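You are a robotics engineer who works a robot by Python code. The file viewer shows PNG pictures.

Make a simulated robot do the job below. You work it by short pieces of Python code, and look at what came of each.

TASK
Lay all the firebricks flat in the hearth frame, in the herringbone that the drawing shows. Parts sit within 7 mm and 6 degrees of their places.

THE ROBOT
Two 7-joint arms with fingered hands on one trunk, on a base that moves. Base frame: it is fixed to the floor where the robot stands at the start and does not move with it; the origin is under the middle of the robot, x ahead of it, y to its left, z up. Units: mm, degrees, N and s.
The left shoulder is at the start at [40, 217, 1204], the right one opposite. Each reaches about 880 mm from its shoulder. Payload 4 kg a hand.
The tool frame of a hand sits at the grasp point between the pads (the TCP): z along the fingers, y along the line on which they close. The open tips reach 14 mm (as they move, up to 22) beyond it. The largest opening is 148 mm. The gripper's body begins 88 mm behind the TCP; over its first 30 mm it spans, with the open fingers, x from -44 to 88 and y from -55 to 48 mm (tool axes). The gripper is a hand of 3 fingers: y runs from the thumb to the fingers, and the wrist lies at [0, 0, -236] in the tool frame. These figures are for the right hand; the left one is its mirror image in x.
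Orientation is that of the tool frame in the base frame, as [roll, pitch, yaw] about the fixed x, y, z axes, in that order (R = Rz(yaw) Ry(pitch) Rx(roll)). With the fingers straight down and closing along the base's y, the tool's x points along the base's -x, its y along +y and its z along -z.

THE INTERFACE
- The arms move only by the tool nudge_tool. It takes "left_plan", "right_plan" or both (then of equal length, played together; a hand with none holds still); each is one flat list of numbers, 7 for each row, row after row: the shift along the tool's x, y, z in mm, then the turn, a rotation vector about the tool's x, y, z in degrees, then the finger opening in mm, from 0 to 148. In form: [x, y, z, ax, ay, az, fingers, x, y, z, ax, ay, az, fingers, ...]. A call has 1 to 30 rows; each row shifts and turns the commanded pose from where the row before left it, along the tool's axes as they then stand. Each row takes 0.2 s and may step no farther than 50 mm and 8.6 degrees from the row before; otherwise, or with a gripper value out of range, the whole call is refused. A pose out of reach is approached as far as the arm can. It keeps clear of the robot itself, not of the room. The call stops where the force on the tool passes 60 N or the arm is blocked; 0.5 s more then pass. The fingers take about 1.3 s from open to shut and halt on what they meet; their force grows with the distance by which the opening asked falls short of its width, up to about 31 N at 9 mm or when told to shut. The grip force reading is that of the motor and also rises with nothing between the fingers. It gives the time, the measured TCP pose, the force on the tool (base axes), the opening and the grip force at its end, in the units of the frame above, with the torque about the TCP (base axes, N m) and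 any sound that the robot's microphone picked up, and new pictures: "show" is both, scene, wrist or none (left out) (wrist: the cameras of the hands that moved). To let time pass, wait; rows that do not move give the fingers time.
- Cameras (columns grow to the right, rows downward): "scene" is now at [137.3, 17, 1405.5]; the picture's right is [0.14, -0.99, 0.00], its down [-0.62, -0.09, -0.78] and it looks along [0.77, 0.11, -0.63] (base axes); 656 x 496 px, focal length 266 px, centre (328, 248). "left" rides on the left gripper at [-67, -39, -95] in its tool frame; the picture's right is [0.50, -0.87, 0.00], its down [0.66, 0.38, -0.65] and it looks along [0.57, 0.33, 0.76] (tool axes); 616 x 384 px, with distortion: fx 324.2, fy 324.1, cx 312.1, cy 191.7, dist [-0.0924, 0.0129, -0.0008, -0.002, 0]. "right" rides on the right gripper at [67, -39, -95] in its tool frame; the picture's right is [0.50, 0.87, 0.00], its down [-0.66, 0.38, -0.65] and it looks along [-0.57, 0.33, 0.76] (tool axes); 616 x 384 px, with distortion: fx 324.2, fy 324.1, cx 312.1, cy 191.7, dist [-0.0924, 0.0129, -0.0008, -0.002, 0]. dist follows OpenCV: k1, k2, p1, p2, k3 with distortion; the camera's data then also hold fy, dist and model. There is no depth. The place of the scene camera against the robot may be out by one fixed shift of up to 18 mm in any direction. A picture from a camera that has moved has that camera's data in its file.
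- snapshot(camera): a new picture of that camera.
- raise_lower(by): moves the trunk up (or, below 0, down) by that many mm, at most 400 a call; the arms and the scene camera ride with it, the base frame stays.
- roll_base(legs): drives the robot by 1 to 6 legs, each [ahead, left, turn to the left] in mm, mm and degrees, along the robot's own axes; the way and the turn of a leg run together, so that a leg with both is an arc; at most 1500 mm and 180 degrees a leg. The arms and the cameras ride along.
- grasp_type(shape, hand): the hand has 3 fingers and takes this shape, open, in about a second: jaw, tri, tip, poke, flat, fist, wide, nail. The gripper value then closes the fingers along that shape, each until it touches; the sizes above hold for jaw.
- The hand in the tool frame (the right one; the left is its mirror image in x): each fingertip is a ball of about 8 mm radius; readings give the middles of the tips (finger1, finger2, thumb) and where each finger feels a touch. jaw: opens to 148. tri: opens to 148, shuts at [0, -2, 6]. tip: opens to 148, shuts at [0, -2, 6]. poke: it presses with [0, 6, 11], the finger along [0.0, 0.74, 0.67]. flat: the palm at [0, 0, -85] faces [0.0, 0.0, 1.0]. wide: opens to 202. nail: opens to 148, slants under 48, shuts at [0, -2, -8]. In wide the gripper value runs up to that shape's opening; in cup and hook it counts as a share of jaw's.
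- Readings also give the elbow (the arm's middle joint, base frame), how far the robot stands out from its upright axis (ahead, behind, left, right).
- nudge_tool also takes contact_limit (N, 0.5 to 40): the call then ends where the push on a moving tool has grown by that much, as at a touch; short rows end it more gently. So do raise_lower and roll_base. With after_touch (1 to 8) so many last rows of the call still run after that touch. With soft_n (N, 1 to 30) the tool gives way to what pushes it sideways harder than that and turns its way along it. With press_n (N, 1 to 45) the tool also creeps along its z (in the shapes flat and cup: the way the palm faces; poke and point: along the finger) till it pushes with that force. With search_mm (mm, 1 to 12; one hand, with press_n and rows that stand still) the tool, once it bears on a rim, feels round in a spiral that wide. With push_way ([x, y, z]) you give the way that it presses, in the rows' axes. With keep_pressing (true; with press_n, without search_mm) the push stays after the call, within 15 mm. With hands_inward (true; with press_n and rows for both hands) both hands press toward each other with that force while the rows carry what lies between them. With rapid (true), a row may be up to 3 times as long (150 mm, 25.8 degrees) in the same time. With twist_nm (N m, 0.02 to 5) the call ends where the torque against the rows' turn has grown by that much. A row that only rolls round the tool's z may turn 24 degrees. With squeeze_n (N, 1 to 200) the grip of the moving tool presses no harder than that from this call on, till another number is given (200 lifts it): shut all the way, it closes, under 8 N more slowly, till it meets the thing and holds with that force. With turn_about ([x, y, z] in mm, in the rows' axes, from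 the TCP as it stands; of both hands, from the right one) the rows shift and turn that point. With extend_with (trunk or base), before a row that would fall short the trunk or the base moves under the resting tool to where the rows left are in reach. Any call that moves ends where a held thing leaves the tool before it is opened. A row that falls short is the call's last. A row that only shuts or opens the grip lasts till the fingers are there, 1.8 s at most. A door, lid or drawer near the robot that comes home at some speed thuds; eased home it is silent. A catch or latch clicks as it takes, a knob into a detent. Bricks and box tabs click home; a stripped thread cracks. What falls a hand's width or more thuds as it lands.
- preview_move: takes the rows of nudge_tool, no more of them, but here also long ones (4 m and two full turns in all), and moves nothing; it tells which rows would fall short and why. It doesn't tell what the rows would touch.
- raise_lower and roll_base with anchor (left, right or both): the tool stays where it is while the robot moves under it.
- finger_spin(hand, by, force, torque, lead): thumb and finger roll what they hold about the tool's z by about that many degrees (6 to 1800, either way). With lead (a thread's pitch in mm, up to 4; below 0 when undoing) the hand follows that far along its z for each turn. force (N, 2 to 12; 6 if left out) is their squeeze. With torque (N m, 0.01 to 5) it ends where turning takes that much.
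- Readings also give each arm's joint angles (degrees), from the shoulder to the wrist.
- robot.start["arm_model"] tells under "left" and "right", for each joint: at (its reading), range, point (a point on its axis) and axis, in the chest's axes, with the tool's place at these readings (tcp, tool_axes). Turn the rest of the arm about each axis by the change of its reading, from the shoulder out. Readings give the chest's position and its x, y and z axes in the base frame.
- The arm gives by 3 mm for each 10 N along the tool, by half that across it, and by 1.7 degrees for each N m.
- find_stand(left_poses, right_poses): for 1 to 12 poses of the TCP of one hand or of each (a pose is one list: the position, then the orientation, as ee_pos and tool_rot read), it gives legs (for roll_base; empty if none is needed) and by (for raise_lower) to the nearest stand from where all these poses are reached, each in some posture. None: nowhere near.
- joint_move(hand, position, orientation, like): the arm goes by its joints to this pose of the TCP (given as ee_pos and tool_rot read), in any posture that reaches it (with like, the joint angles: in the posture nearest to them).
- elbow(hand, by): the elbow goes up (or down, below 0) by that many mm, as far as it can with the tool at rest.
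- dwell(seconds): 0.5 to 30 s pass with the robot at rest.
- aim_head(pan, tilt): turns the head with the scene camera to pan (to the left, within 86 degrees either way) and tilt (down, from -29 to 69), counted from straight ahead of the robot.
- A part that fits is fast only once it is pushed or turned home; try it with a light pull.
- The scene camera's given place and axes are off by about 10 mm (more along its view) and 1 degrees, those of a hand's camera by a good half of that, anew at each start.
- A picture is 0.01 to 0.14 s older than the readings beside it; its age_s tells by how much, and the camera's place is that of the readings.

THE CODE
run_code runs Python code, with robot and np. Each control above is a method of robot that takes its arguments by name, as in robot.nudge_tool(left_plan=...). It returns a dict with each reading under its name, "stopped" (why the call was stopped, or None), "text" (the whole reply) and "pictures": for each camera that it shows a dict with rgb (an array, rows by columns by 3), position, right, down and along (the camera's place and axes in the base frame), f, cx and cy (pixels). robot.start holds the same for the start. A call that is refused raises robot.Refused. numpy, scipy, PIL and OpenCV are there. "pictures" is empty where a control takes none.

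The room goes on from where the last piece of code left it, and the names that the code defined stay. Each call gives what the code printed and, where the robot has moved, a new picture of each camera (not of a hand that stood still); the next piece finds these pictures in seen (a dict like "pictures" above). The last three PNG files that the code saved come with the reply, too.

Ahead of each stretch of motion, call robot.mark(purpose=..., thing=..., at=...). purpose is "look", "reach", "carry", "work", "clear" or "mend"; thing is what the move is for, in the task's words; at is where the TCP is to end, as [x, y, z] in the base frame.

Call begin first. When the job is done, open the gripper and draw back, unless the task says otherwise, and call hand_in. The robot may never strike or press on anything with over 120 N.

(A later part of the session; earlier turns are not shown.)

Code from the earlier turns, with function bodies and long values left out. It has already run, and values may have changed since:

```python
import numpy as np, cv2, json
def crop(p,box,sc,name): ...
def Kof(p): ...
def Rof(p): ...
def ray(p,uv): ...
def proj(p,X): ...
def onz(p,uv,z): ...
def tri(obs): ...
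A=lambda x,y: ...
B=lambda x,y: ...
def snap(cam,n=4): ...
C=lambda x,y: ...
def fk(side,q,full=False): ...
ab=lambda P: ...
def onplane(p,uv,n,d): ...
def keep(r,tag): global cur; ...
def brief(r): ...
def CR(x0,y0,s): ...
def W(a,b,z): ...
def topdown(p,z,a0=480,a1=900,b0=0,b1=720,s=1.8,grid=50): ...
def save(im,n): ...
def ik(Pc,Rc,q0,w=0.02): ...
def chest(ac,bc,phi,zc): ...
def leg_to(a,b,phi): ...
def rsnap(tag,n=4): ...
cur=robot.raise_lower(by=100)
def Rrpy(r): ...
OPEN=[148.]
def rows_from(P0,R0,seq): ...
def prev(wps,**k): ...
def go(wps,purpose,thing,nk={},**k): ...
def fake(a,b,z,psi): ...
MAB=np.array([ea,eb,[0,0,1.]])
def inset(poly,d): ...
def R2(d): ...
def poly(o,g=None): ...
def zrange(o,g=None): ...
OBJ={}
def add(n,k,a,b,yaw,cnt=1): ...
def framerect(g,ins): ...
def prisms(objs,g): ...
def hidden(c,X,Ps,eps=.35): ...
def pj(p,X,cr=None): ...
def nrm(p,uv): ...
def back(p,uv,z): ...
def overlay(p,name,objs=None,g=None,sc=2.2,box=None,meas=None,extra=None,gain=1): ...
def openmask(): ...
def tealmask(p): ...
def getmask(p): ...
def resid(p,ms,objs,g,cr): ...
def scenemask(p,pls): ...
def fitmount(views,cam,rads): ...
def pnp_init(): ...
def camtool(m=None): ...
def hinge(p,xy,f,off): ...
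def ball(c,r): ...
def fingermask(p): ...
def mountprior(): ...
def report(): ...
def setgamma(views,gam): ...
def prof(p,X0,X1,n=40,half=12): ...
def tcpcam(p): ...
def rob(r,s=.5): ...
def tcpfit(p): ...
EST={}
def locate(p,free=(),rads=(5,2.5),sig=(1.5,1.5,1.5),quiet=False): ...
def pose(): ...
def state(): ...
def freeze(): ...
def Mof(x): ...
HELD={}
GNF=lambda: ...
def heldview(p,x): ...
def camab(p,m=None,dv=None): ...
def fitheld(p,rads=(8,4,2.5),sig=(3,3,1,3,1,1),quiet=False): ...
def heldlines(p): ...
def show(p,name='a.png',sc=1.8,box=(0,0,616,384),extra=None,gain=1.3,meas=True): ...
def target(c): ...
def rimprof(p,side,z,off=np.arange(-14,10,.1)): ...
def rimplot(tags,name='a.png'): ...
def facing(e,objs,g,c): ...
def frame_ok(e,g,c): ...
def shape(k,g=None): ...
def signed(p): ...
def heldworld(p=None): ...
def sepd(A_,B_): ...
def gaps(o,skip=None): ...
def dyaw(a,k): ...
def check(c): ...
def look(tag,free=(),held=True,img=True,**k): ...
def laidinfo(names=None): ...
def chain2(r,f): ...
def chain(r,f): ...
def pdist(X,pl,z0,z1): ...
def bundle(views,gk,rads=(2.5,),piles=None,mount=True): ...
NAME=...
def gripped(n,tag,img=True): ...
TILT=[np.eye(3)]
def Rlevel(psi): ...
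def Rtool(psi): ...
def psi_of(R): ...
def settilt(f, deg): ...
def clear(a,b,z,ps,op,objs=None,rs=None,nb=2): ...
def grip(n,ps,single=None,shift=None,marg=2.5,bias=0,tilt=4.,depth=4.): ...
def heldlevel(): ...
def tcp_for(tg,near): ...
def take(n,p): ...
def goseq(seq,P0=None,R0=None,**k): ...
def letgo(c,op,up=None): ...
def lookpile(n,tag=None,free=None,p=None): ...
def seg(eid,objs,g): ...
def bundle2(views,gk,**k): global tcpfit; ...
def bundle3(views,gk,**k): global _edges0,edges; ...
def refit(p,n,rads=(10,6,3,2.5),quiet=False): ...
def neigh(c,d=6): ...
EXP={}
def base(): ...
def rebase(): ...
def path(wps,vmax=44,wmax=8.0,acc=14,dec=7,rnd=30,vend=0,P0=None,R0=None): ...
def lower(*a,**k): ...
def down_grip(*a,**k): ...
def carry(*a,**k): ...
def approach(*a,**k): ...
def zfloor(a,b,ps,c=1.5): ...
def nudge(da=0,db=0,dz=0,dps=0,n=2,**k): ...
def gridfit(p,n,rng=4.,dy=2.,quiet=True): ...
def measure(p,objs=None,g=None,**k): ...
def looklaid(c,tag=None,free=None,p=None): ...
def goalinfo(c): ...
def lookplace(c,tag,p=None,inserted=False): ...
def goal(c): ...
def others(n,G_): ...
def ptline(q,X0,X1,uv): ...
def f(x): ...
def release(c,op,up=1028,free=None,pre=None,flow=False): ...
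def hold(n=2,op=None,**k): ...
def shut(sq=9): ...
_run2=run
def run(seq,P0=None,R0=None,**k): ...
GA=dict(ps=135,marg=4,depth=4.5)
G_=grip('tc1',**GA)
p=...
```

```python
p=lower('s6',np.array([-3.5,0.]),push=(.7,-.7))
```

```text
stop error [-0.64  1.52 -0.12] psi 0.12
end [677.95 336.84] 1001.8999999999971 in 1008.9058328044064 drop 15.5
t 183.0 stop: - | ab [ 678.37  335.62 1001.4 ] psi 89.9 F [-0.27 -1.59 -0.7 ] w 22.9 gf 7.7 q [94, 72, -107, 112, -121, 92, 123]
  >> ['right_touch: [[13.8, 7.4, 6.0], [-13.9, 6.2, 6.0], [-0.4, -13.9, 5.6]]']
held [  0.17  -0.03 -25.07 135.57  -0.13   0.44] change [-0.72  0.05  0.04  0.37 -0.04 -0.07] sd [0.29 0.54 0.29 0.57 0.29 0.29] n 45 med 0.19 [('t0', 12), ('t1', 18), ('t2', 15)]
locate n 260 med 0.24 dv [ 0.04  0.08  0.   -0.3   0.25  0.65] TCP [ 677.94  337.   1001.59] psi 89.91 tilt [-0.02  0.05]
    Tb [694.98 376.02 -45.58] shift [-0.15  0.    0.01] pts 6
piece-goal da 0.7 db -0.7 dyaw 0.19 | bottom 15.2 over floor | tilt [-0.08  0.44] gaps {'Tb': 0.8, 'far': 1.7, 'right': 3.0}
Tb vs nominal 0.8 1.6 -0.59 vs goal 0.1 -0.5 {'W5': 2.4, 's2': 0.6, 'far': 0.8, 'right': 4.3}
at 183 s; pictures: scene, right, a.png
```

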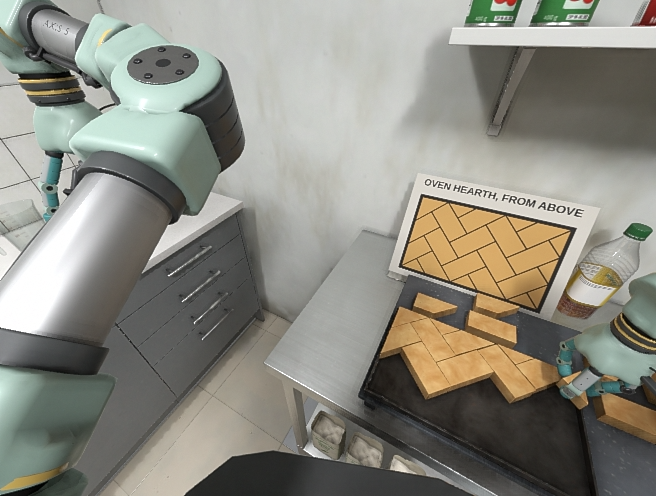

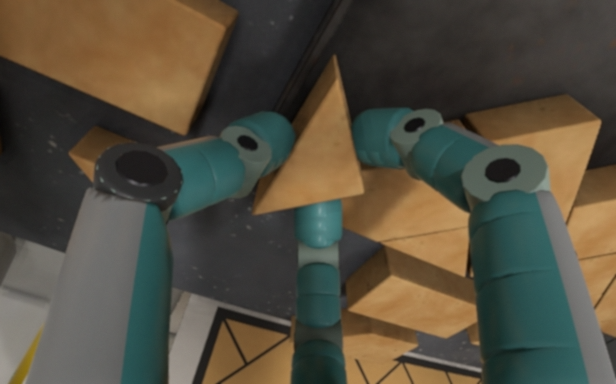

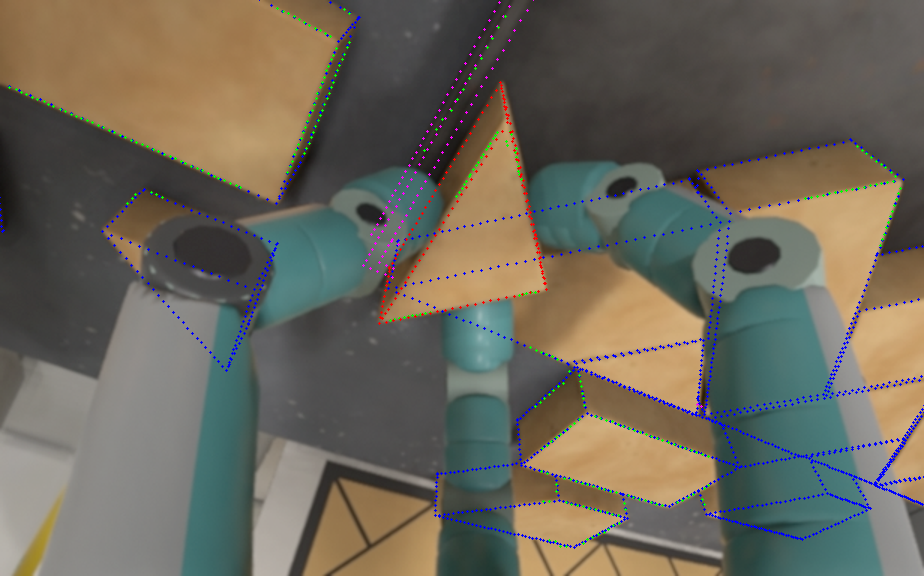

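```python
p=release('s6',38,free=['Tb','W5','s6']);goalinfo('W7')
for sh in (-8,-5,0,5):
    for ps,sg in ((360,180),(240,180),(120,180),(180,0)):
        G_=grip('Wd0',ps,single=sg,shift=sh,tilt=4,depth=4);print(sh,ps,others('Wd0',G_))
```

```text
t 184.2 stop: - | ab [ 678.27  336.11 1001.3 ] psi 90.0 F [-0.16  0.27 -0.3 ] w 37.5 gf 0.0 q [94, 72, -107, 112, -122, 92, 123]
  >> ['right_mean force: [-0.14, -0.18, -0.01]']
t 185.6 stop: - | ab [ 676.17  337.29 1029.5 ] psi 89.9 F [ 0.13  0.34 -0.5 ] w 37.5 gf 0.0 q [98, 73, -108, 113, -121, 96, 121]
grid s6 [ 0.62 -1.36 -0.04  0.  ] 60
grid Tb [ 0.56  0.31 -1.01  0.5 ] 73
grid W5 [ 0.71 -0.35 -0.35 -0.5 ] 49
locate n 379 med 0.2 dv [ 0.02  0.02  0.    0.19  0.42 -0.22] TCP [ 676.4   337.7  1029.46] psi 89.91 tilt [-0.03  0.04]
    Tb [694.86 375.02 -45.32] shift [-0.38  0.   -0.2 ] pts 21
    W5 [ 658.45  445.4  -135.98] shift [0.39 0.08 0.22] pts 35
    s6 [ 676.63  337.51 -134.79] shift [ 0.09 -0.06  0.01] pts 38
W5 vs nominal -0.4 0.3 -0.99 vs goal -1.4 -1.5 {'Ta': 3.2, 's2': 2.8, 'Tb': 2.6, 'W3': 1.3, 'far': 2.3}
Tb vs nominal 0.7 0.6 -0.33 vs goal -0.0 -1.5 {'W5': 2.6, 's2': 1.6, 's6': 1.4, 'far': 1.0, 'right': 3.3}
s6 vs nominal 0.1 1.5 0.19 vs goal -0.7 -0.9 {'Tb': 1.4, 'far': 3.0, 'right': 2.8}
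W7 goal vs nominal 0.3 1.0 0.01 {'W5': 0.7, 'Tb': 2.0, 's6': 1.5, 'right': 2.8}
-8 360 [(6.6, 'Rd'), (14.8, 'Rd'), (2.6, 'rim1')]
-8 240 [(14.8, 'Rd'), (0.9, 'Ta'), (6.4, 'Rd')]
-8 120 [(0.9, 'Ta'), (6.6, 'Rd'), (14.3, 'Rd')]
-8 180 [(-0.8, 's2'), (-0.6, 'Ta'), (1.2, 'Rd')]
-5 360 [(4.5, 'Rd'), (16.9, 'Rd'), (2.6, 'rim1')]
-5 240 [(16.9, 'Rd'), (0.9, 'Ta'), (4.1, 'Rd')]
-5 120 [(0.9, 'Ta'), (4.5, 'Rd'), (16.5, 'Rd')]
-5 180 [(-0.8, 's2'), (-0.5, 'Ta'), (1.2, 'Rd')]
0 360 [(1.1, 'Rd'), (20.4, 'Rd'), (2.6, 'rim1')]
0 240 [(20.4, 'Rd'), (1.0, 'Ta'), (1.0, 'Rd')]
0 120 [(1.0, 'Ta'), (1.1, 'Rd'), (20.0, 'Rd')]
0 180 [(-0.8, 's2'), (-0.5, 'Ta'), (1.2, 'Rd')]
5 360 [(-1.4, 'Rd'), (24.0, 'Rd'), (2.6, 'rim1')]
5 240 [(24.0, 'Rd'), (1.1, 'Ta'), (-0.4, 'Rd')]
5 120 [(1.1, 'Ta'), (-1.4, 'Rd'), (23.5, 'Rd')]
5 180 [(-0.8, 's2'), (-0.4, 'Ta'), (1.2, 'Rd')]
at 186 s; pictures: scene, right, a.png
```

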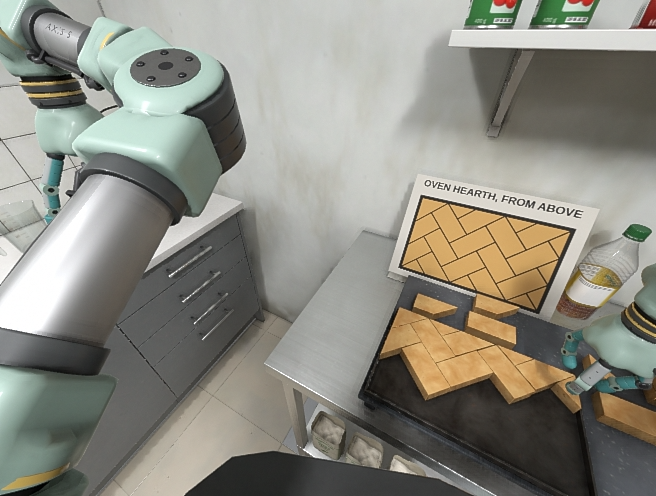

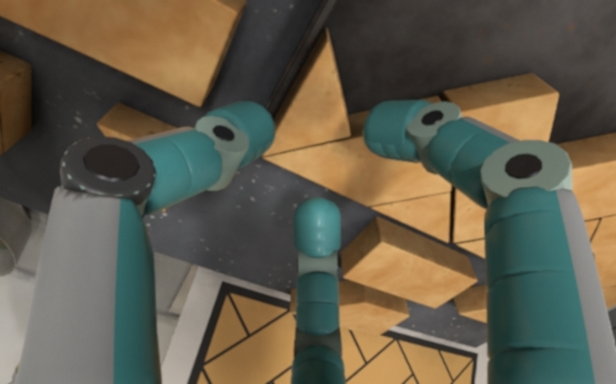

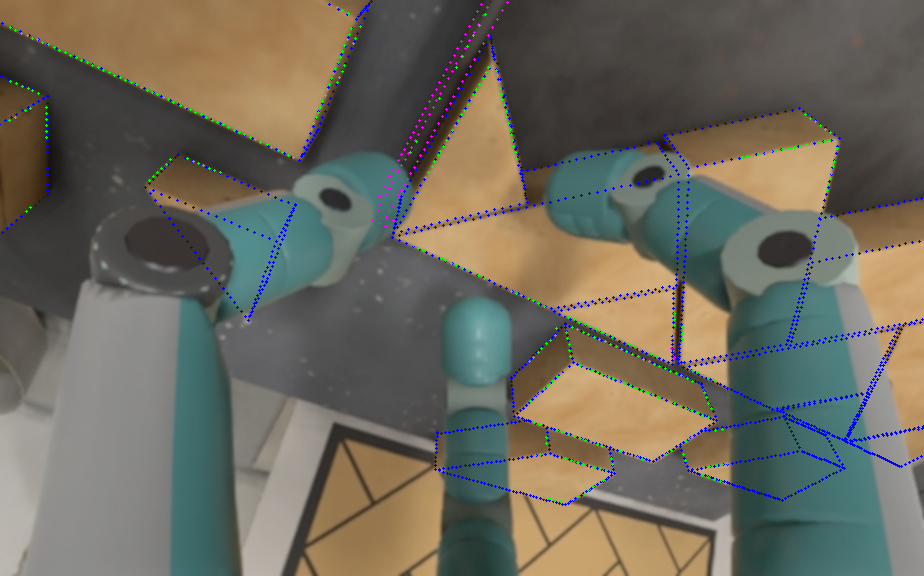

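```python
GA=dict(ps=180,single=0,tilt=4,depth=4);G_=grip('Wb0',**GA);print(np.array(G_),others('Wb0',G_))
p=approach('Wb0',G_,zc=1045)
```

```text
[665.63 237.91 981.12 179.68  76.  ] [(12.1, 'Wa1'), (24.7, 'rim0'), (15.2, 'tc0')]
stop error [-1.53  0.7   1.46] psi 0.00
t 189.6 stop: - | ab [ 666.37  235.77 1003.8 ] psi 179.5 F [ 0.13 -0.59  0.2 ] w 74.2 gf 0.0 q [99, 87, -112, 112, -124, 89, 20]
refit Wb0 [677.57 237.87 -89.78] shift [0.02 0.03 0.55] n 135 med 0.28 [('t0', 50), ('t1', 23), ('v1', 2), ('t2', 38), ('t3', 22)]
locate n 352 med 0.24 dv [ 0.04  0.01  0.04 -0.11  0.14  0.83] TCP [ 665.78  236.28 1004.1 ] psi 179.56 tilt [4.   0.01]
at 190 s; pictures: scene, right, a.png
```

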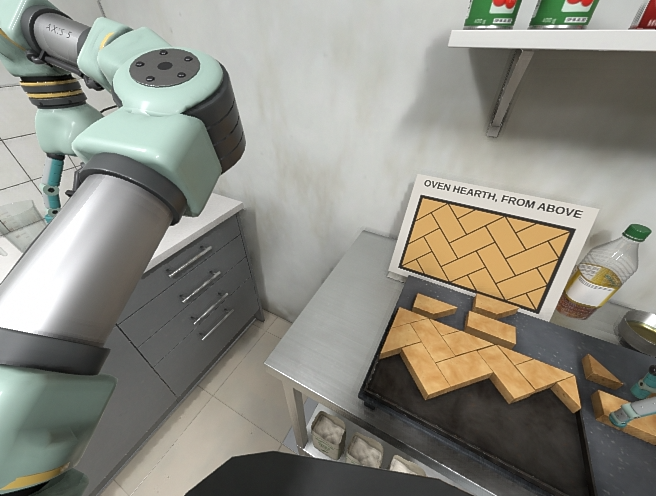

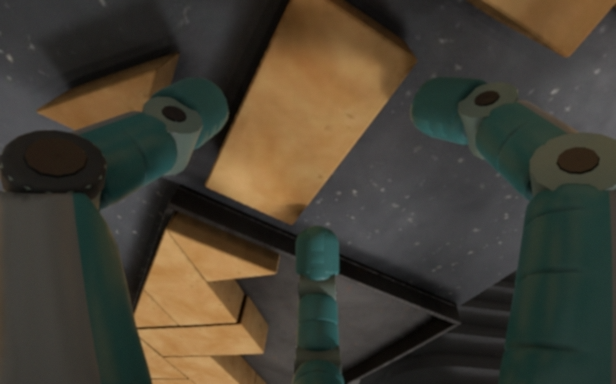

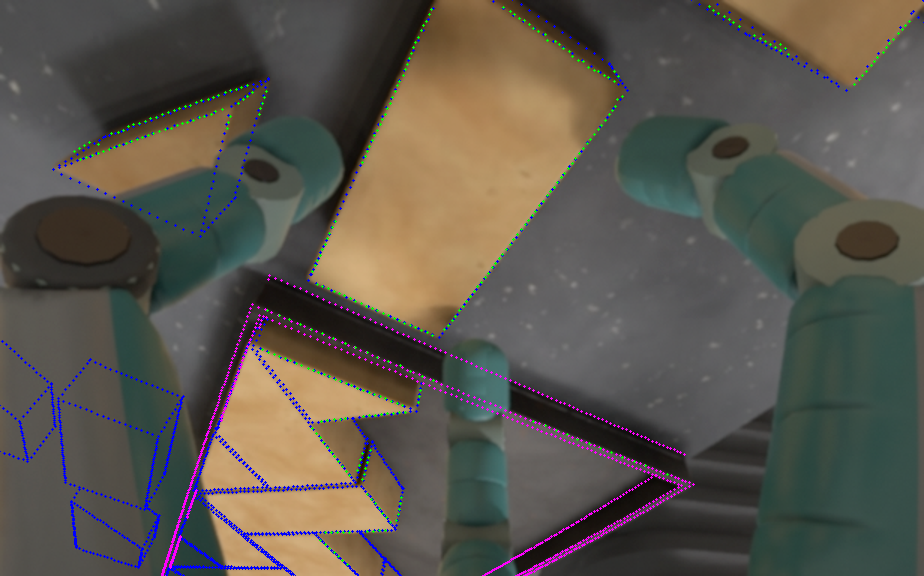

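```python
G_=grip('Wb0',**GA)
if down_grip('Wb0',G_):
    gripped('Wb0','g_Wb0');print(heldlevel(),'aim',np.array(G_))
```

```text
stop error [ 0.15 -1.63 -1.  ] psi -0.11
t 191.1 stop: - | ab [666.05 238.16 979.4 ] psi 180.0 F [-0.81 -0.99 -0.1 ] w 74.2 gf 0.1 q [96, 86, -113, 112, -124, 84, 24]
t 192.5 stop: - | ab [665.55 237.64 978.8 ] psi 180.1 F [-0.23 -0.36 -1.1 ] w 60.6 gf 8.9 q [96, 86, -113, 112, -124, 84, 24]
  >> ['right_mean force: [-0.01, 0.15, 0.27]', 'right_touch: [[26.5, 14.4, 4.7], [-26.8, 13.2, 4.9], [-0.3, -35.2, 4.8]]']
tips [[27.2, 19.1, 4.3], [-27.4, 17.9, 4.2], [-0.1, -40.8, 5.8]]
held [ -9.17  -0.19 -22.97  90.11  -0.81  -4.11] change [ 1.1  -0.19  1.12  0.11 -0.81 -0.11] sd [0.21 0.17 0.24 0.16 0.26 0.47] n 180 med 0.17 [('t0', 25), ('t1', 41), ('b1', 24), ('v1', 3), ('t2', 54), ('t3', 33)]
locate n 219 med 0.27 dv [ 0.05  0.    0.06 -0.22  0.79  0.47] TCP [665.44 238.74 978.53] psi 180.18 tilt [ 4.09 -0.33]
(array([-10.75,  -0.19, -22.28]), np.float64(90.14226448634395)) aim [665.69 237.8  981.12 180.26  76.  ]
at 193 s; pictures: scene, right, a.png
```

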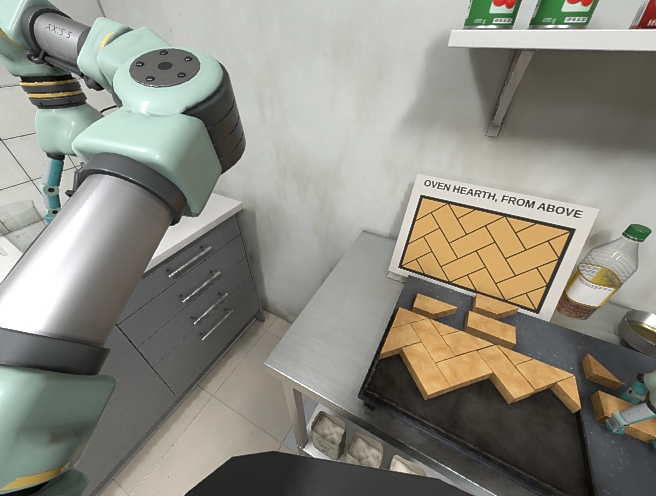

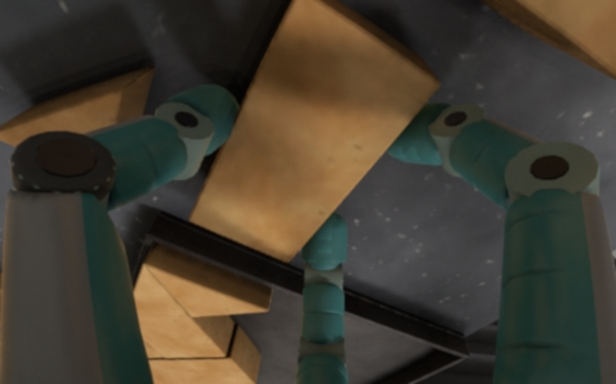

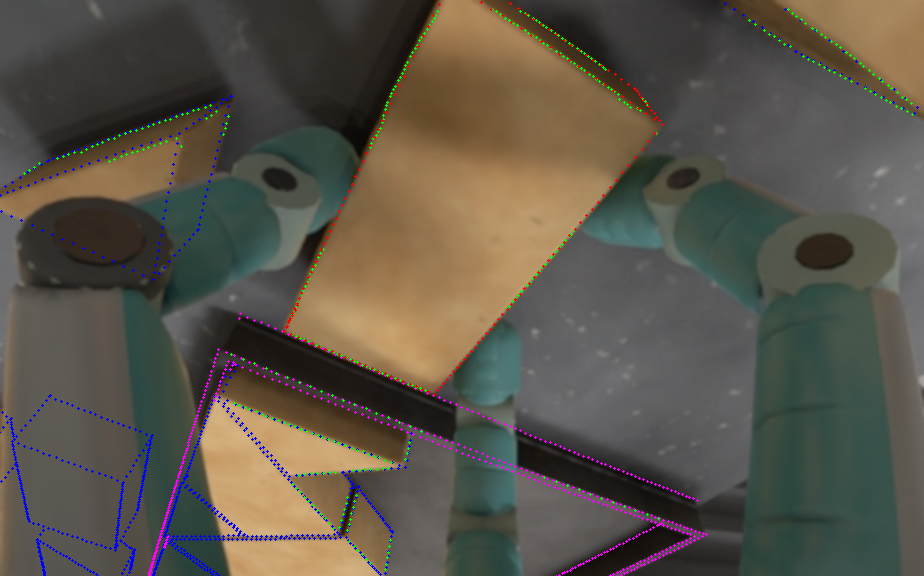

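```python
import inspect
goalinfo('W7')
laidinfo()
print(OBJ.keys())
```

```text
W7 goal vs nominal 0.3 1.0 0.01 {'W5': 0.7, 'Tb': 2.0, 's6': 1.5, 'right': 2.8}
T vs nominal 0.8 0.7 -0.02 vs goal 0.1 0.1 {'Tf': 0.9, 'W1': 1.4, 's1': 3.2, 'far': 1.0, 'left': 0.7}
Tf vs nominal 1.9 0.9 0.22 vs goal 0.5 0.3 {'T': 0.9, 'W1': 1.2, 'W2': 2.2, 'left': 0.5}
W1 vs nominal 1.0 1.1 -0.44 vs goal -0.0 0.1 {'T': 1.4, 'Tf': 1.2, 's1': 1.1, 'Ta': 1.8, 'W3': 1.4, 'W2': 0.7, 'far': 1.1}
s1 vs nominal 0.5 1.3 0.09 vs goal -0.1 0.2 {'T': 3.2, 'W1': 1.1, 'Ta': 0.9, 'far': 1.3}
Ta vs nominal 1.0 1.3 -0.85 vs goal 0.2 -0.0 {'W1': 1.8, 's1': 0.9, 'W5': 3.2, 's2': 5.2, 'W3': 2.1, 'far': 0.6}
W5 vs nominal -0.4 0.3 -0.99 vs goal -1.4 -1.5 {'Ta': 3.2, 's2': 2.8, 'Tb': 2.6, 'W3': 1.3, 'far': 2.3}
s2 vs nominal 1.5 -0.2 0.08 vs goal 0.9 -2.1 {'Ta': 5.2, 'W5': 2.8, 'Tb': 1.6, 'far': 0.3}
Tb vs nominal 0.7 0.6 -0.33 vs goal -0.0 -1.5 {'W5': 2.6, 's2': 1.6, 's6': 1.4, 'far': 1.0, 'right': 3.3}
W3 vs nominal 1.6 1.0 -0.40 vs goal 0.1 -0.3 {'W1': 1.4, 'Ta': 2.1, 'W5': 1.3, 'W2': 1.1}
W2 vs nominal 1.9 0.7 0.36 vs goal -0.0 -0.3 {'Tf': 2.2, 'W1': 0.7, 'W3': 1.1}
s6 vs nominal 0.1 1.5 0.19 vs goal -0.7 -0.9 {'Tb': 1.4, 'far': 3.0, 'right': 2.8}
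dict_keys(['Ra', 'Wa0', 'Wa1', 'ta0', 'ta1', 'tb0', 'tb1', 'tc0', 'Wd0', 'Rb', 'Rd', 'T', 'Tf', 'W1', 's1', 'Ta', 'W5', 's2', 'Tb', 'W3', 'W2', 's6'])
at 193 s; pictures: none, as the robot has not moved
```

```python
p=carry('W7',(-5,0),225,zc=1045)
```

```text
stop error [-0.25  0.94 -1.89] psi -0.08
t 195.7 stop: - | ab [ 611.87  367.89 1014.6 ] psi 224.8 F [-0.39 -1.01 -2.2 ] w 60.5 gf 8.7 q [101, 76, -114, 130, -125, 88, 4]
  >> ['right_touch: [[25.6, 12.9, 5.1], [-26.7, 13.5, 4.7], [-0.7, -36.0, 5.3]]']
held [ -9.73  -0.32 -22.69  90.38   0.22  -3.72] change [-0.56 -0.13  0.28  0.26  1.02  0.39] sd [0.26 0.19 0.27 0.13 0.29 0.58] n 185 med 0.28 [('t0', 23), ('t1', 43), ('b1', 29), ('v1', 4), ('t2', 53), ('t3', 33)]
locate n 107 med 0.19 dv [-0.02 -0.02 -0.03  0.23 -0.17 -0.64] TCP [ 612.16  367.81 1014.08] psi 224.79 tilt [3.19 2.98]
    W5 [ 658.09  445.77 -135.94] shift [-0.36  0.37  0.04] pts 38
    Tb [694.88 375.   -45.46] shift [ 0.02 -0.02 -0.14] pts 31
    s6 [ 676.93  337.2  -134.72] shift [ 0.31 -0.3   0.07] pts 11
piece-goal da -3.7 db 0.7 dyaw 0.13 | bottom 30.9 over floor | tilt [-0.7  -0.21] gaps {'W5': 2.8, 'Tb': 4.1, 's6': 5.0, 'right': 3.5}
W5 vs nominal -0.7 0.7 -0.95 vs goal -1.8 -1.1 {'Ta': 3.2, 's2': 3.4, 'Tb': 3.2, 'W3': 0.8, 'far': 2.6}
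Tb vs nominal 0.7 0.6 -0.47 vs goal -0.0 -1.5 {'W5': 3.2, 's2': 1.5, 's6': 1.2, 'far': 0.9, 'right': 3.3}
s6 vs nominal 0.4 1.2 0.26 vs goal -0.4 -1.2 {'Tb': 1.2, 'far': 2.7, 'right': 2.5}
at 196 s; pictures: scene, right, a.png
```

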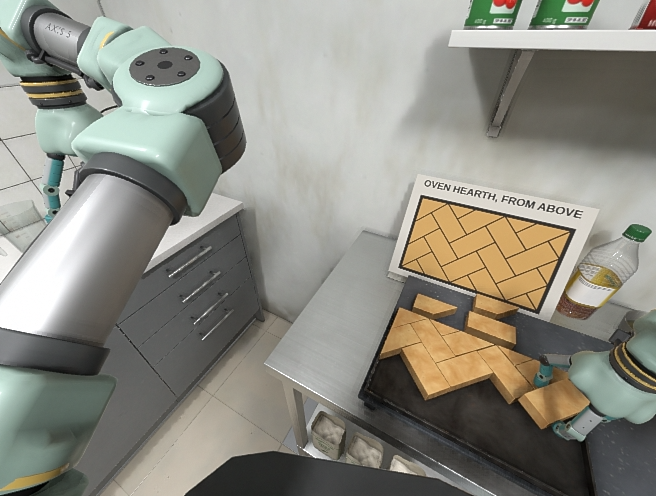

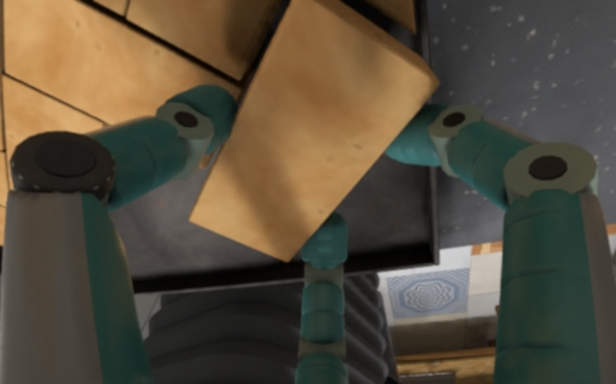

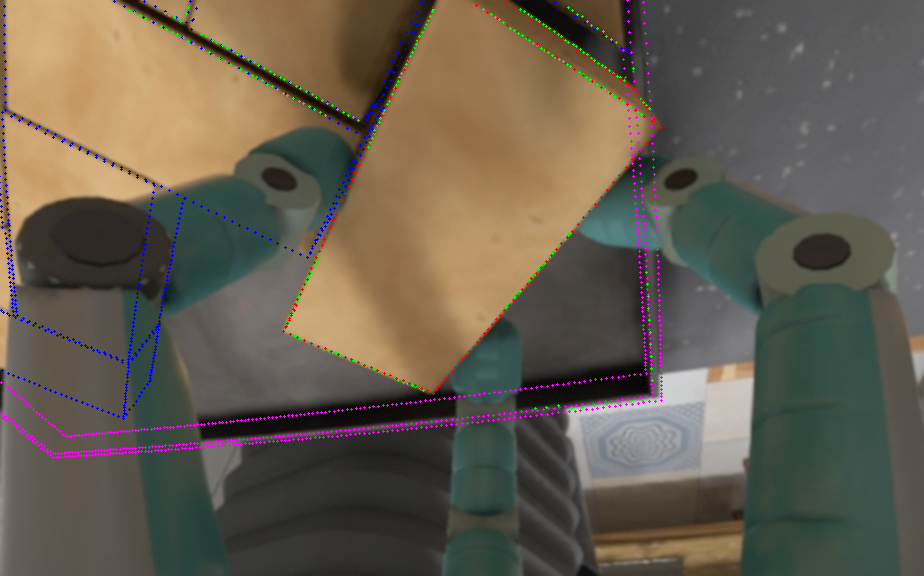

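```python
lower('W7',np.array([-4,0.]))
```

```text
stop error [0.89 0.15 0.  ] psi -0.09
end [615.96 367.23] 998.4999999999964 in 1005.7588353740643 drop 15.2
t 197.4 stop: - | ab [614.09 366.64 999.9 ] psi 224.7 F [-0.49 -1.03 -2.  ] w 59.9 gf 9.4 q [101, 75, -118, 128, -125, 85, 6]
  >> ['right_touch: [[26.5, 13.1, 4.9], [-25.3, 13.1, 4.7], [-0.5, -34.7, 4.7]]']
held [ -9.62  -0.45 -22.94  90.45  -0.02  -3.71] change [ 0.11 -0.12 -0.24  0.08 -0.24  0.01] sd [0.16 0.15 0.21 0.12 0.22 0.34] n 154 med 0.17 [('t0', 24), ('t1', 43), ('t2', 54), ('t3', 33)]
locate n 107 med 0.12 dv [ 0.02 -0.   -0.02  0.06  0.5  -0.08] TCP [615.35 367.63 999.16] psi 224.69 tilt [2.61 2.8 ]
    W5 [ 658.22  445.63 -135.91] shift [ 0.14 -0.14  0.03] pts 45
    Tb [695.01 374.74 -45.52] shift [ 0.13 -0.26 -0.06] pts 28
    s6 [ 676.93  337.2  -134.72] shift [0. 0. 0.] pts 0
piece-goal da -0.9 db 0.4 dyaw 0.13 | bottom 15.6 over floor | tilt [ 0.04 -0.21] gaps {'W5': 1.0, 'Tb': 2.1, 's6': 2.9, 'right': 3.3}
W5 vs nominal -0.6 0.5 -0.92 vs goal -1.6 -1.2 {'Ta': 3.2, 's2': 3.2, 'Tb': 3.4, 'W3': 1.0, 'far': 2.5}
Tb vs nominal 0.8 0.4 -0.53 vs goal 0.1 -1.8 {'W5': 3.4, 's2': 1.6, 's6': 1.1, 'far': 0.8, 'right': 3.0}
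s6 vs nominal 0.4 1.2 0.26 vs goal -0.4 -1.2 {'Tb': 1.1, 'far': 2.7, 'right': 2.5}
at 197 s; pictures: scene, right, a.png
```

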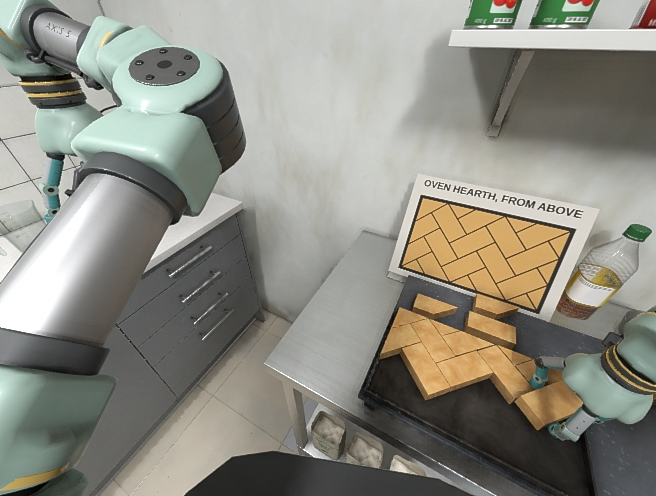

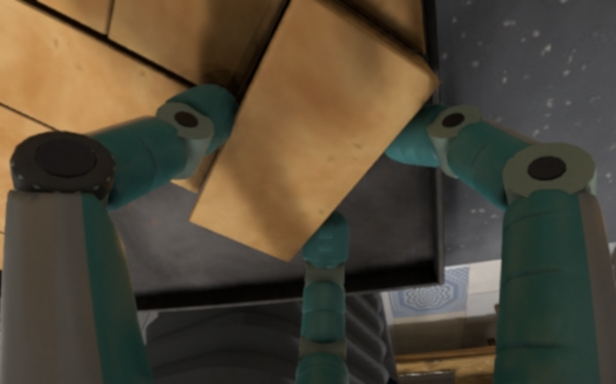

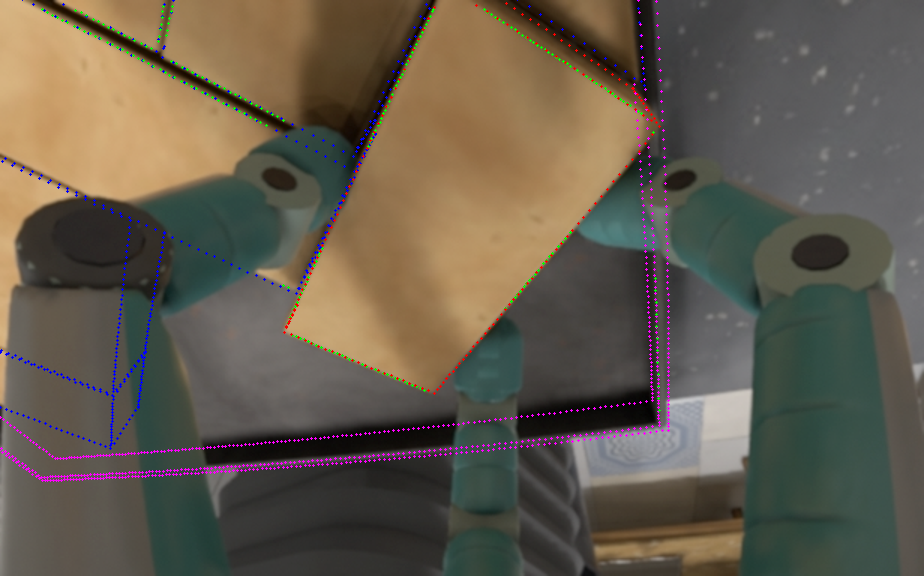

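```python
release('W7',78,pre=(0.6,-0.4,-1.0))
```

```text
t 199.1 stop: - | ab [615.19 366.77 999.4 ] psi 224.8 F [ 0.18 -0.37  0.1 ] w 77.8 gf 0.1 q [101, 75, -118, 128, -125, 84, 6]
t 200.3 stop: - | ab [ 615.67  365.04 1027.4 ] psi 224.8 F [ 0.43 -0.11 -0.7 ] w 77.9 gf 0.0 q [105, 76, -116, 129, -123, 90, 2]
grid W7 [ 0.66  0.29 -0.37  0.  ] 124
grid W5 [ 0.72  0.64 -0.35  0.5 ] 89
grid Tb [ 0.88 -0.68  0.31  0.  ] 40
grid s6 [ 0.87 -0.35 -0.02  0.5 ] 15
locate n 237 med 0.15 dv [ 0.02  0.01  0.    0.38 -0.48  1.39] TCP [ 616.32  364.81 1028.56] psi 224.80 tilt [2.77 2.84]
    W5 [ 658.39  445.65 -135.53] shift [-0.51  0.37 -0.26] pts 62
    Tb [695.21 374.95 -45.68] shift [ 0.8  -0.25 -0.07] pts 43
    s6 [ 676.58  337.18 -134.22] shift [0. 0. 0.] pts 0
    W7 [623.83 375.45 -45.14] shift [-0.1   0.32 -0.1 ] pts 87
W5 vs nominal -0.4 0.6 -0.54 vs goal -1.5 -1.2 {'Ta': 3.0, 's2': 3.4, 'Tb': 3.2, 'W3': 1.1, 'W7': 0.8, 'far': 2.4}
Tb vs nominal 1.0 0.6 -0.69 vs goal 0.3 -1.6 {'W5': 3.2, 's2': 1.1, 's6': 1.2, 'W7': 2.3, 'far': 0.5, 'right': 3.2}
s6 vs nominal 0.1 1.2 0.76 vs goal -0.8 -1.2 {'Tb': 1.2, 'W7': 1.5, 'far': 2.9, 'right': 2.2}
W7 vs nominal 0.4 1.1 -0.15 vs goal -1.1 -1.1 {'W5': 0.8, 'Tb': 2.3, 's6': 1.5, 'right': 2.8}
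at 200 s; pictures: scene, right, a.png
```

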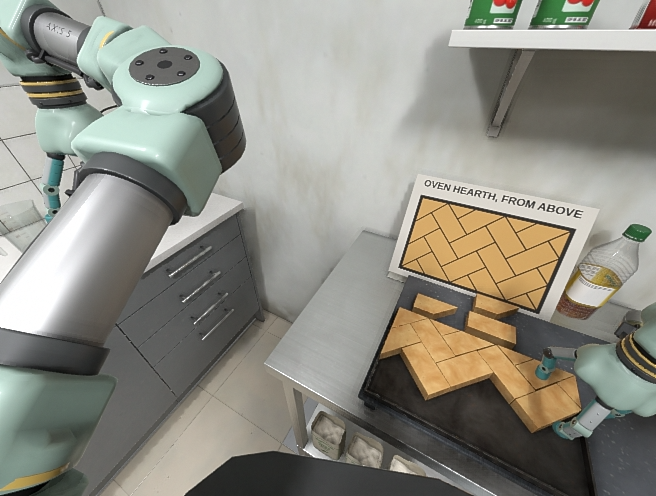

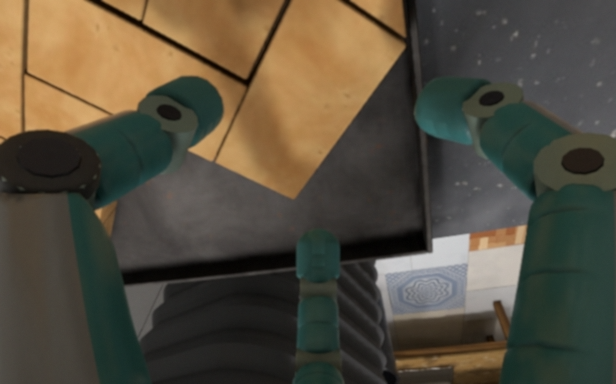

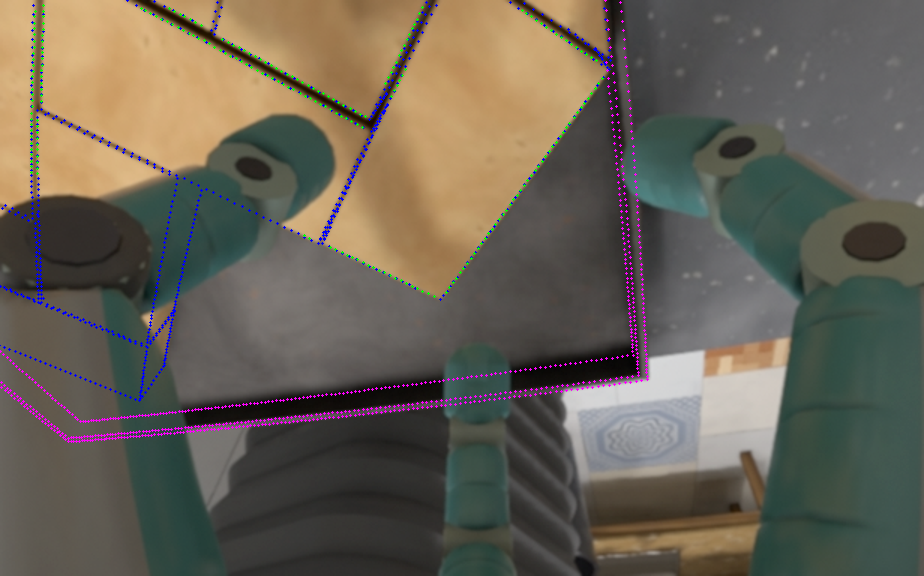

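```python
for k in ['Wa1','Wa0','Ra','Wd0','Rb','Rd']:
    print(k,{kk:(np.round(v,1) if not isinstance(v,str) else v) for kk,v in OBJ[k].items()} if isinstance(OBJ[k],dict) else OBJ[k])
G_=grip('Wa1',180,single=0); print(G_,TILT)
others('Wa1',G_)
goalinfo('W6')
```

```text
Wa1 {'k': 'W', 'a': np.float64(656.3), 'b': np.float64(116.1), 'yaw': np.float64(-84.3), 'lv': np.int64(1), 'pile': 'Wa1', 'stack': 'Wa'}
Wa0 {'k': 'W', 'a': np.float64(656.3), 'b': np.float64(116.1), 'yaw': np.float64(-84.3), 'lv': np.int64(0), 'pile': 'Wa0', 'stack': 'Wa'}
Ra {'k': 'R', 'a': np.float64(599.2), 'b': np.float64(83.6), 'yaw': np.float64(-89.8), 'lv': np.int64(0), 'pile': 'Ra', 'stack': 'Ra'}
Wd0 {'k': 'W', 'a': np.float64(760.7), 'b': np.float64(472.7), 'yaw': np.float64(-89.9), 'lv': np.int64(0), 'pile': 'Wd0', 'stack': 'Wd'}
Rb {'k': 'R', 'a': np.float64(758.0), 'b': np.float64(597.0), 'yaw': np.float64(-89.9), 'lv': np.int64(0), 'pile': 'Rb', 'stack': 'Rb'}
Rd {'k': 'R', 'a': np.float64(830.1), 'b': np.float64(461.8), 'yaw': np.float64(-89.9), 'lv': np.int64(0), 'pile': 'Rd', 'stack': 'Rd'}
(np.float64(644.4852229712535), np.float64(114.96756937975084), np.float64(1006.1207341674336), np.float64(185.67134385109114), np.float64(76.0)) [array([[ 1.  ,  0.  ,  0.  ],
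       [ 0.  ,  1.  , -0.07],
       [-0.  ,  0.07,  1.  ]])]
W6 goal vs nominal 1.9 1.8 0.00 {'W5': 0.8, 'W3': 0.9, 'W7': 1.4}
at 200 s; pictures: none, as the robot has not moved
```

```python
print(others('Wa1',G_)); print(clear(*G_))
```

```text
[(8.7, 'Ra'), (11.5, 'Wa0'), (15.6, 'Wa0')]
[[(2.4, 'Wa1'), (8.7, 'Ra')], [(2.4, 'Wa1'), (11.5, 'Wa0')], [(2.4, 'Wa1'), (15.6, 'Wa0')]]
at 200 s; pictures: none, as the robot has not moved
```

```python
approach('Wa1',G_,zc=1050,free=['Ra'])
```

```text
stop error [ 0.36 -2.42  0.56] psi 0.11
t 203.0 stop: - | ab [ 644.66  117.53 1032.  ] psi 185.7 F [0.27 0.16 0.2 ] w 76.5 gf 0.0 q [110, 101, -112, 103, -127, 102, -14]
refit Wa1 [656.2  116.34 -84.75] shift [-0.15  0.19 -0.42] n 112 med 0.14 [('t0', 36), ('t1', 16), ('t2', 38), ('t3', 22)]
refit Ra [599.99  82.74 -90.07] shift [ 0.78 -0.82 -0.29] n 78 med 0.45 [('t0', 15), ('t1', 17), ('t2', 30), ('t3', 16)]
locate n 315 med 0.3 dv [ 0.02  0.08  0.06 -0.47  0.59 -0.58] TCP [ 644.01  116.94 1031.37] psi 185.77 tilt [4.19 0.37]
at 203 s; pictures: scene, right, a.png
```

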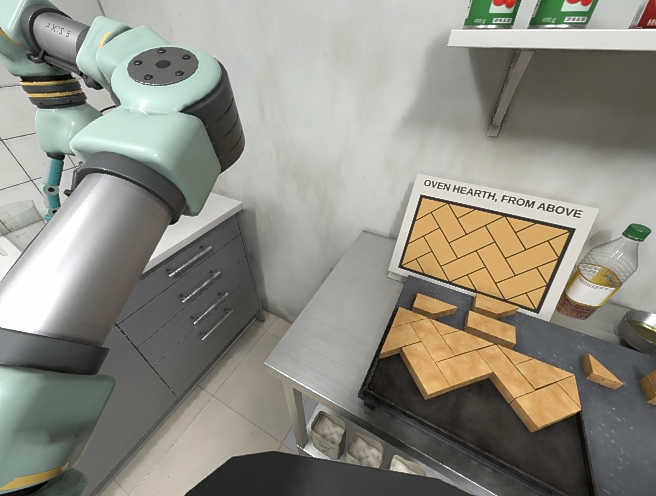

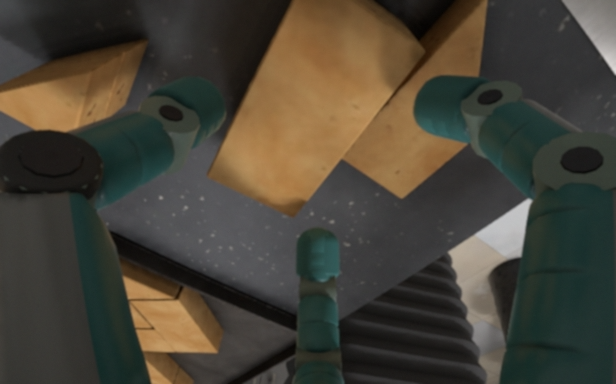

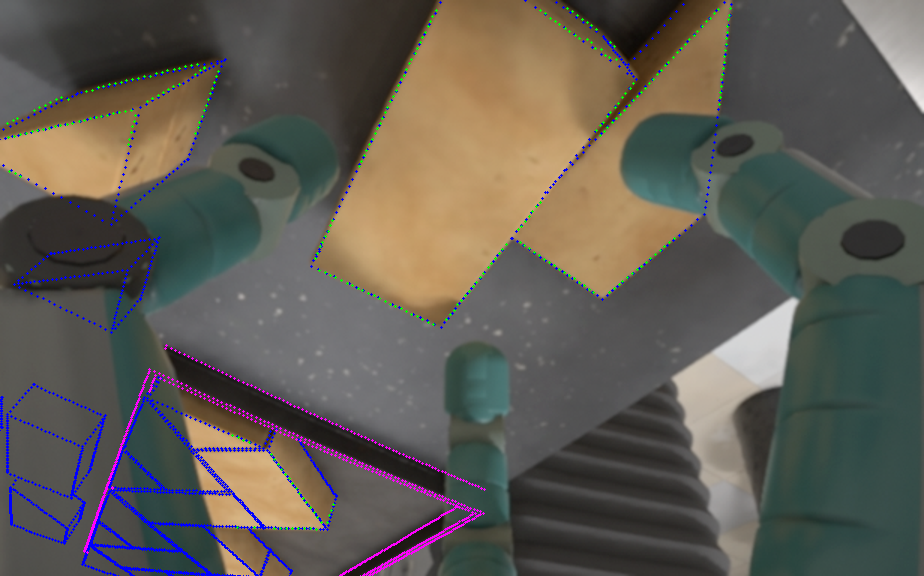

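```python
G_=grip('Wa1',180,single=0); print(G_); print(others('Wa1',G_))
down_grip('Wa1',G_,sq=9)
gripped('Wa1','Wa1g')
```

```text
(np.float64(644.307584682946), np.float64(115.24147732204713), np.float64(1006.1207341674336), np.float64(185.25663700414606), np.float64(76.0))
[(8.5, 'Ra'), (11.5, 'Wa0'), (15.6, 'Wa0')]
stop error [-0.47  1.97  1.27] psi 0.10
t 204.7 stop: - | ab [ 644.83  114.39 1006.3 ] psi 185.3 F [-0.72 -0.46 -0.5 ] w 76.5 gf 0.1 q [109, 101, -117, 102, -125, 95, -11]
t 206.0 stop: - | ab [ 644.67  114.67 1006.2 ] psi 185.3 F [ 0.45 -0.21 -0.6 ] w 60.0 gf 9.2 q [109, 101, -117, 102, -125, 95, -11]
  >> ['right_mean force: [0.03, 0.05, 0.16]', 'right_touch: [[27.1, 14.0, 5.2], [-26.6, 14.6, 6.0], [0.3, -35.6, 5.9]]']
tips [[27.2, 20.2, 4.7], [-27.2, 18.8, 4.2], [-0.1, -40.5, 5.8]]
held [ -9.04   0.36 -23.17  90.73   0.08  -4.39] change [ 1.22  0.36  0.92  0.73  0.08 -0.39] sd [0.23 0.21 0.26 0.16 0.31 0.5 ] n 160 med 0.22 [('t0', 26), ('t1', 32), ('b1', 13), ('v1', 3), ('t2', 53), ('t3', 33)]
locate n 159 med 0.42 dv [ 0.    0.03  0.05 -0.08  0.41  0.1 ] TCP [ 645.01  115.24 1005.34] psi 185.35 tilt [4.17 0.4 ]
at 206 s; pictures: scene, right, a.png
```

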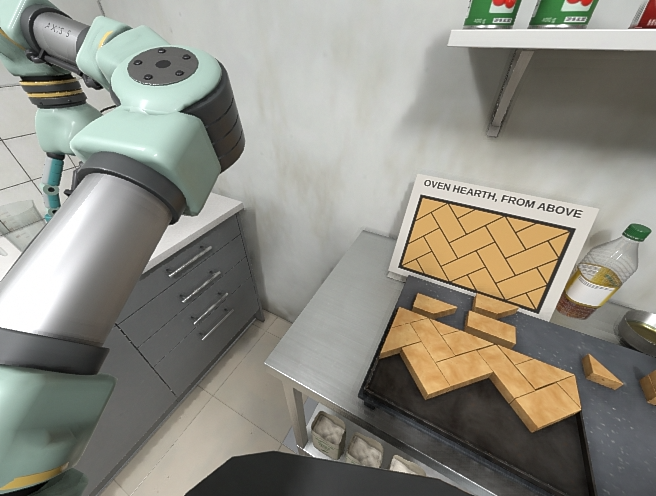

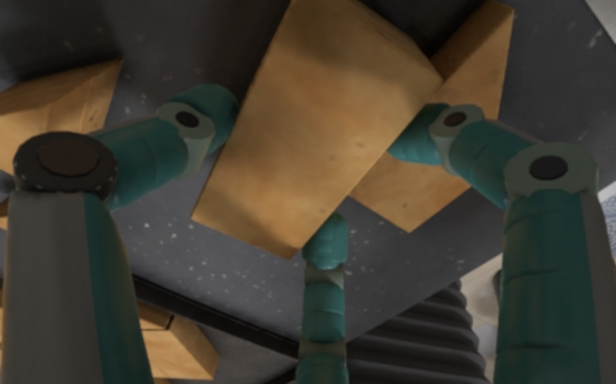

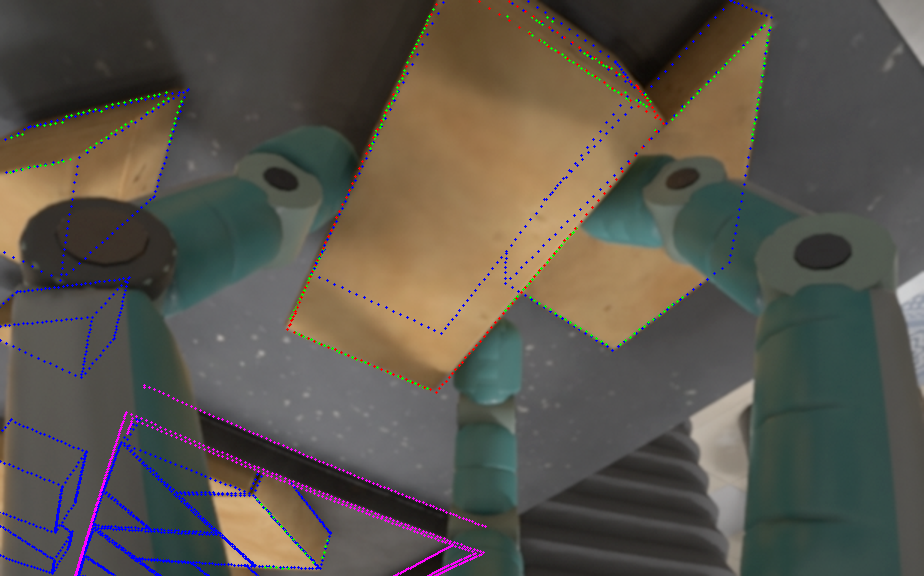

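```python
p=carry('W6',(-5,0),135,zc=1050)
```

```text
stop error [ 0.7   0.   -0.08] psi 0.09
t 209.3 stop: - | ab [ 577.05  454.36 1014.3 ] psi 134.2 F [ 0.14  0.75 -1.6 ] w 58.5 gf 9.2 q [98, 56, -113, 134, -128, 94, 117]
  >> ['right_touch: [[26.6, 13.9, 5.1], [-25.1, 13.4, 5.3], [-0.3, -34.9, 6.2]]']
held [ -9.27   1.06 -23.15  90.53  -0.76  -4.23] change [-0.23  0.7   0.03 -0.2  -0.84  0.16] sd [0.24 0.14 0.23 0.16 0.28 0.52] n 179 med 0.11 [('t0', 27), ('t1', 38), ('b1', 27), ('v1', 2), ('t2', 52), ('t3', 33)]
locate n 206 med 0.2 dv [-0.02 -0.03 -0.03  0.58 -1.15  0.56] TCP [ 577.92  453.49 1014.15] psi 134.18 tilt [ 2.39 -2.92]
    W5 [ 658.36  445.68 -135.5 ] shift [-0.03  0.03  0.03] pts 14
    W3 [624.94 516.72 -45.35] shift [-0.08 -0.07  0.04] pts 2
    W7 [623.68 375.3  -45.19] shift [-0.15 -0.15 -0.04] pts 17
piece-goal da -5.4 db -1.9 dyaw -0.29 | bottom 30.4 over floor | tilt [ 0.01 -0.65] gaps {'W5': 3.2, 'W3': 6.1, 'W7': 4.0}
W5 vs nominal -0.5 0.6 -0.51 vs goal -1.5 -1.2 {'Ta': 3.0, 's2': 3.5, 'Tb': 3.2, 'W3': 1.0, 'W7': 1.1, 'far': 2.5}
W3 vs nominal 1.5 0.9 -0.36 vs goal 0.0 -0.4 {'W1': 1.5, 'Ta': 2.2, 'W5': 1.0, 'W2': 1.1}
W7 vs nominal 0.2 0.9 -0.20 vs goal -1.3 -1.3 {'W5': 1.1, 'Tb': 2.5, 's6': 1.4, 'right': 2.7}
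at 209 s; pictures: scene, right, a.png
```

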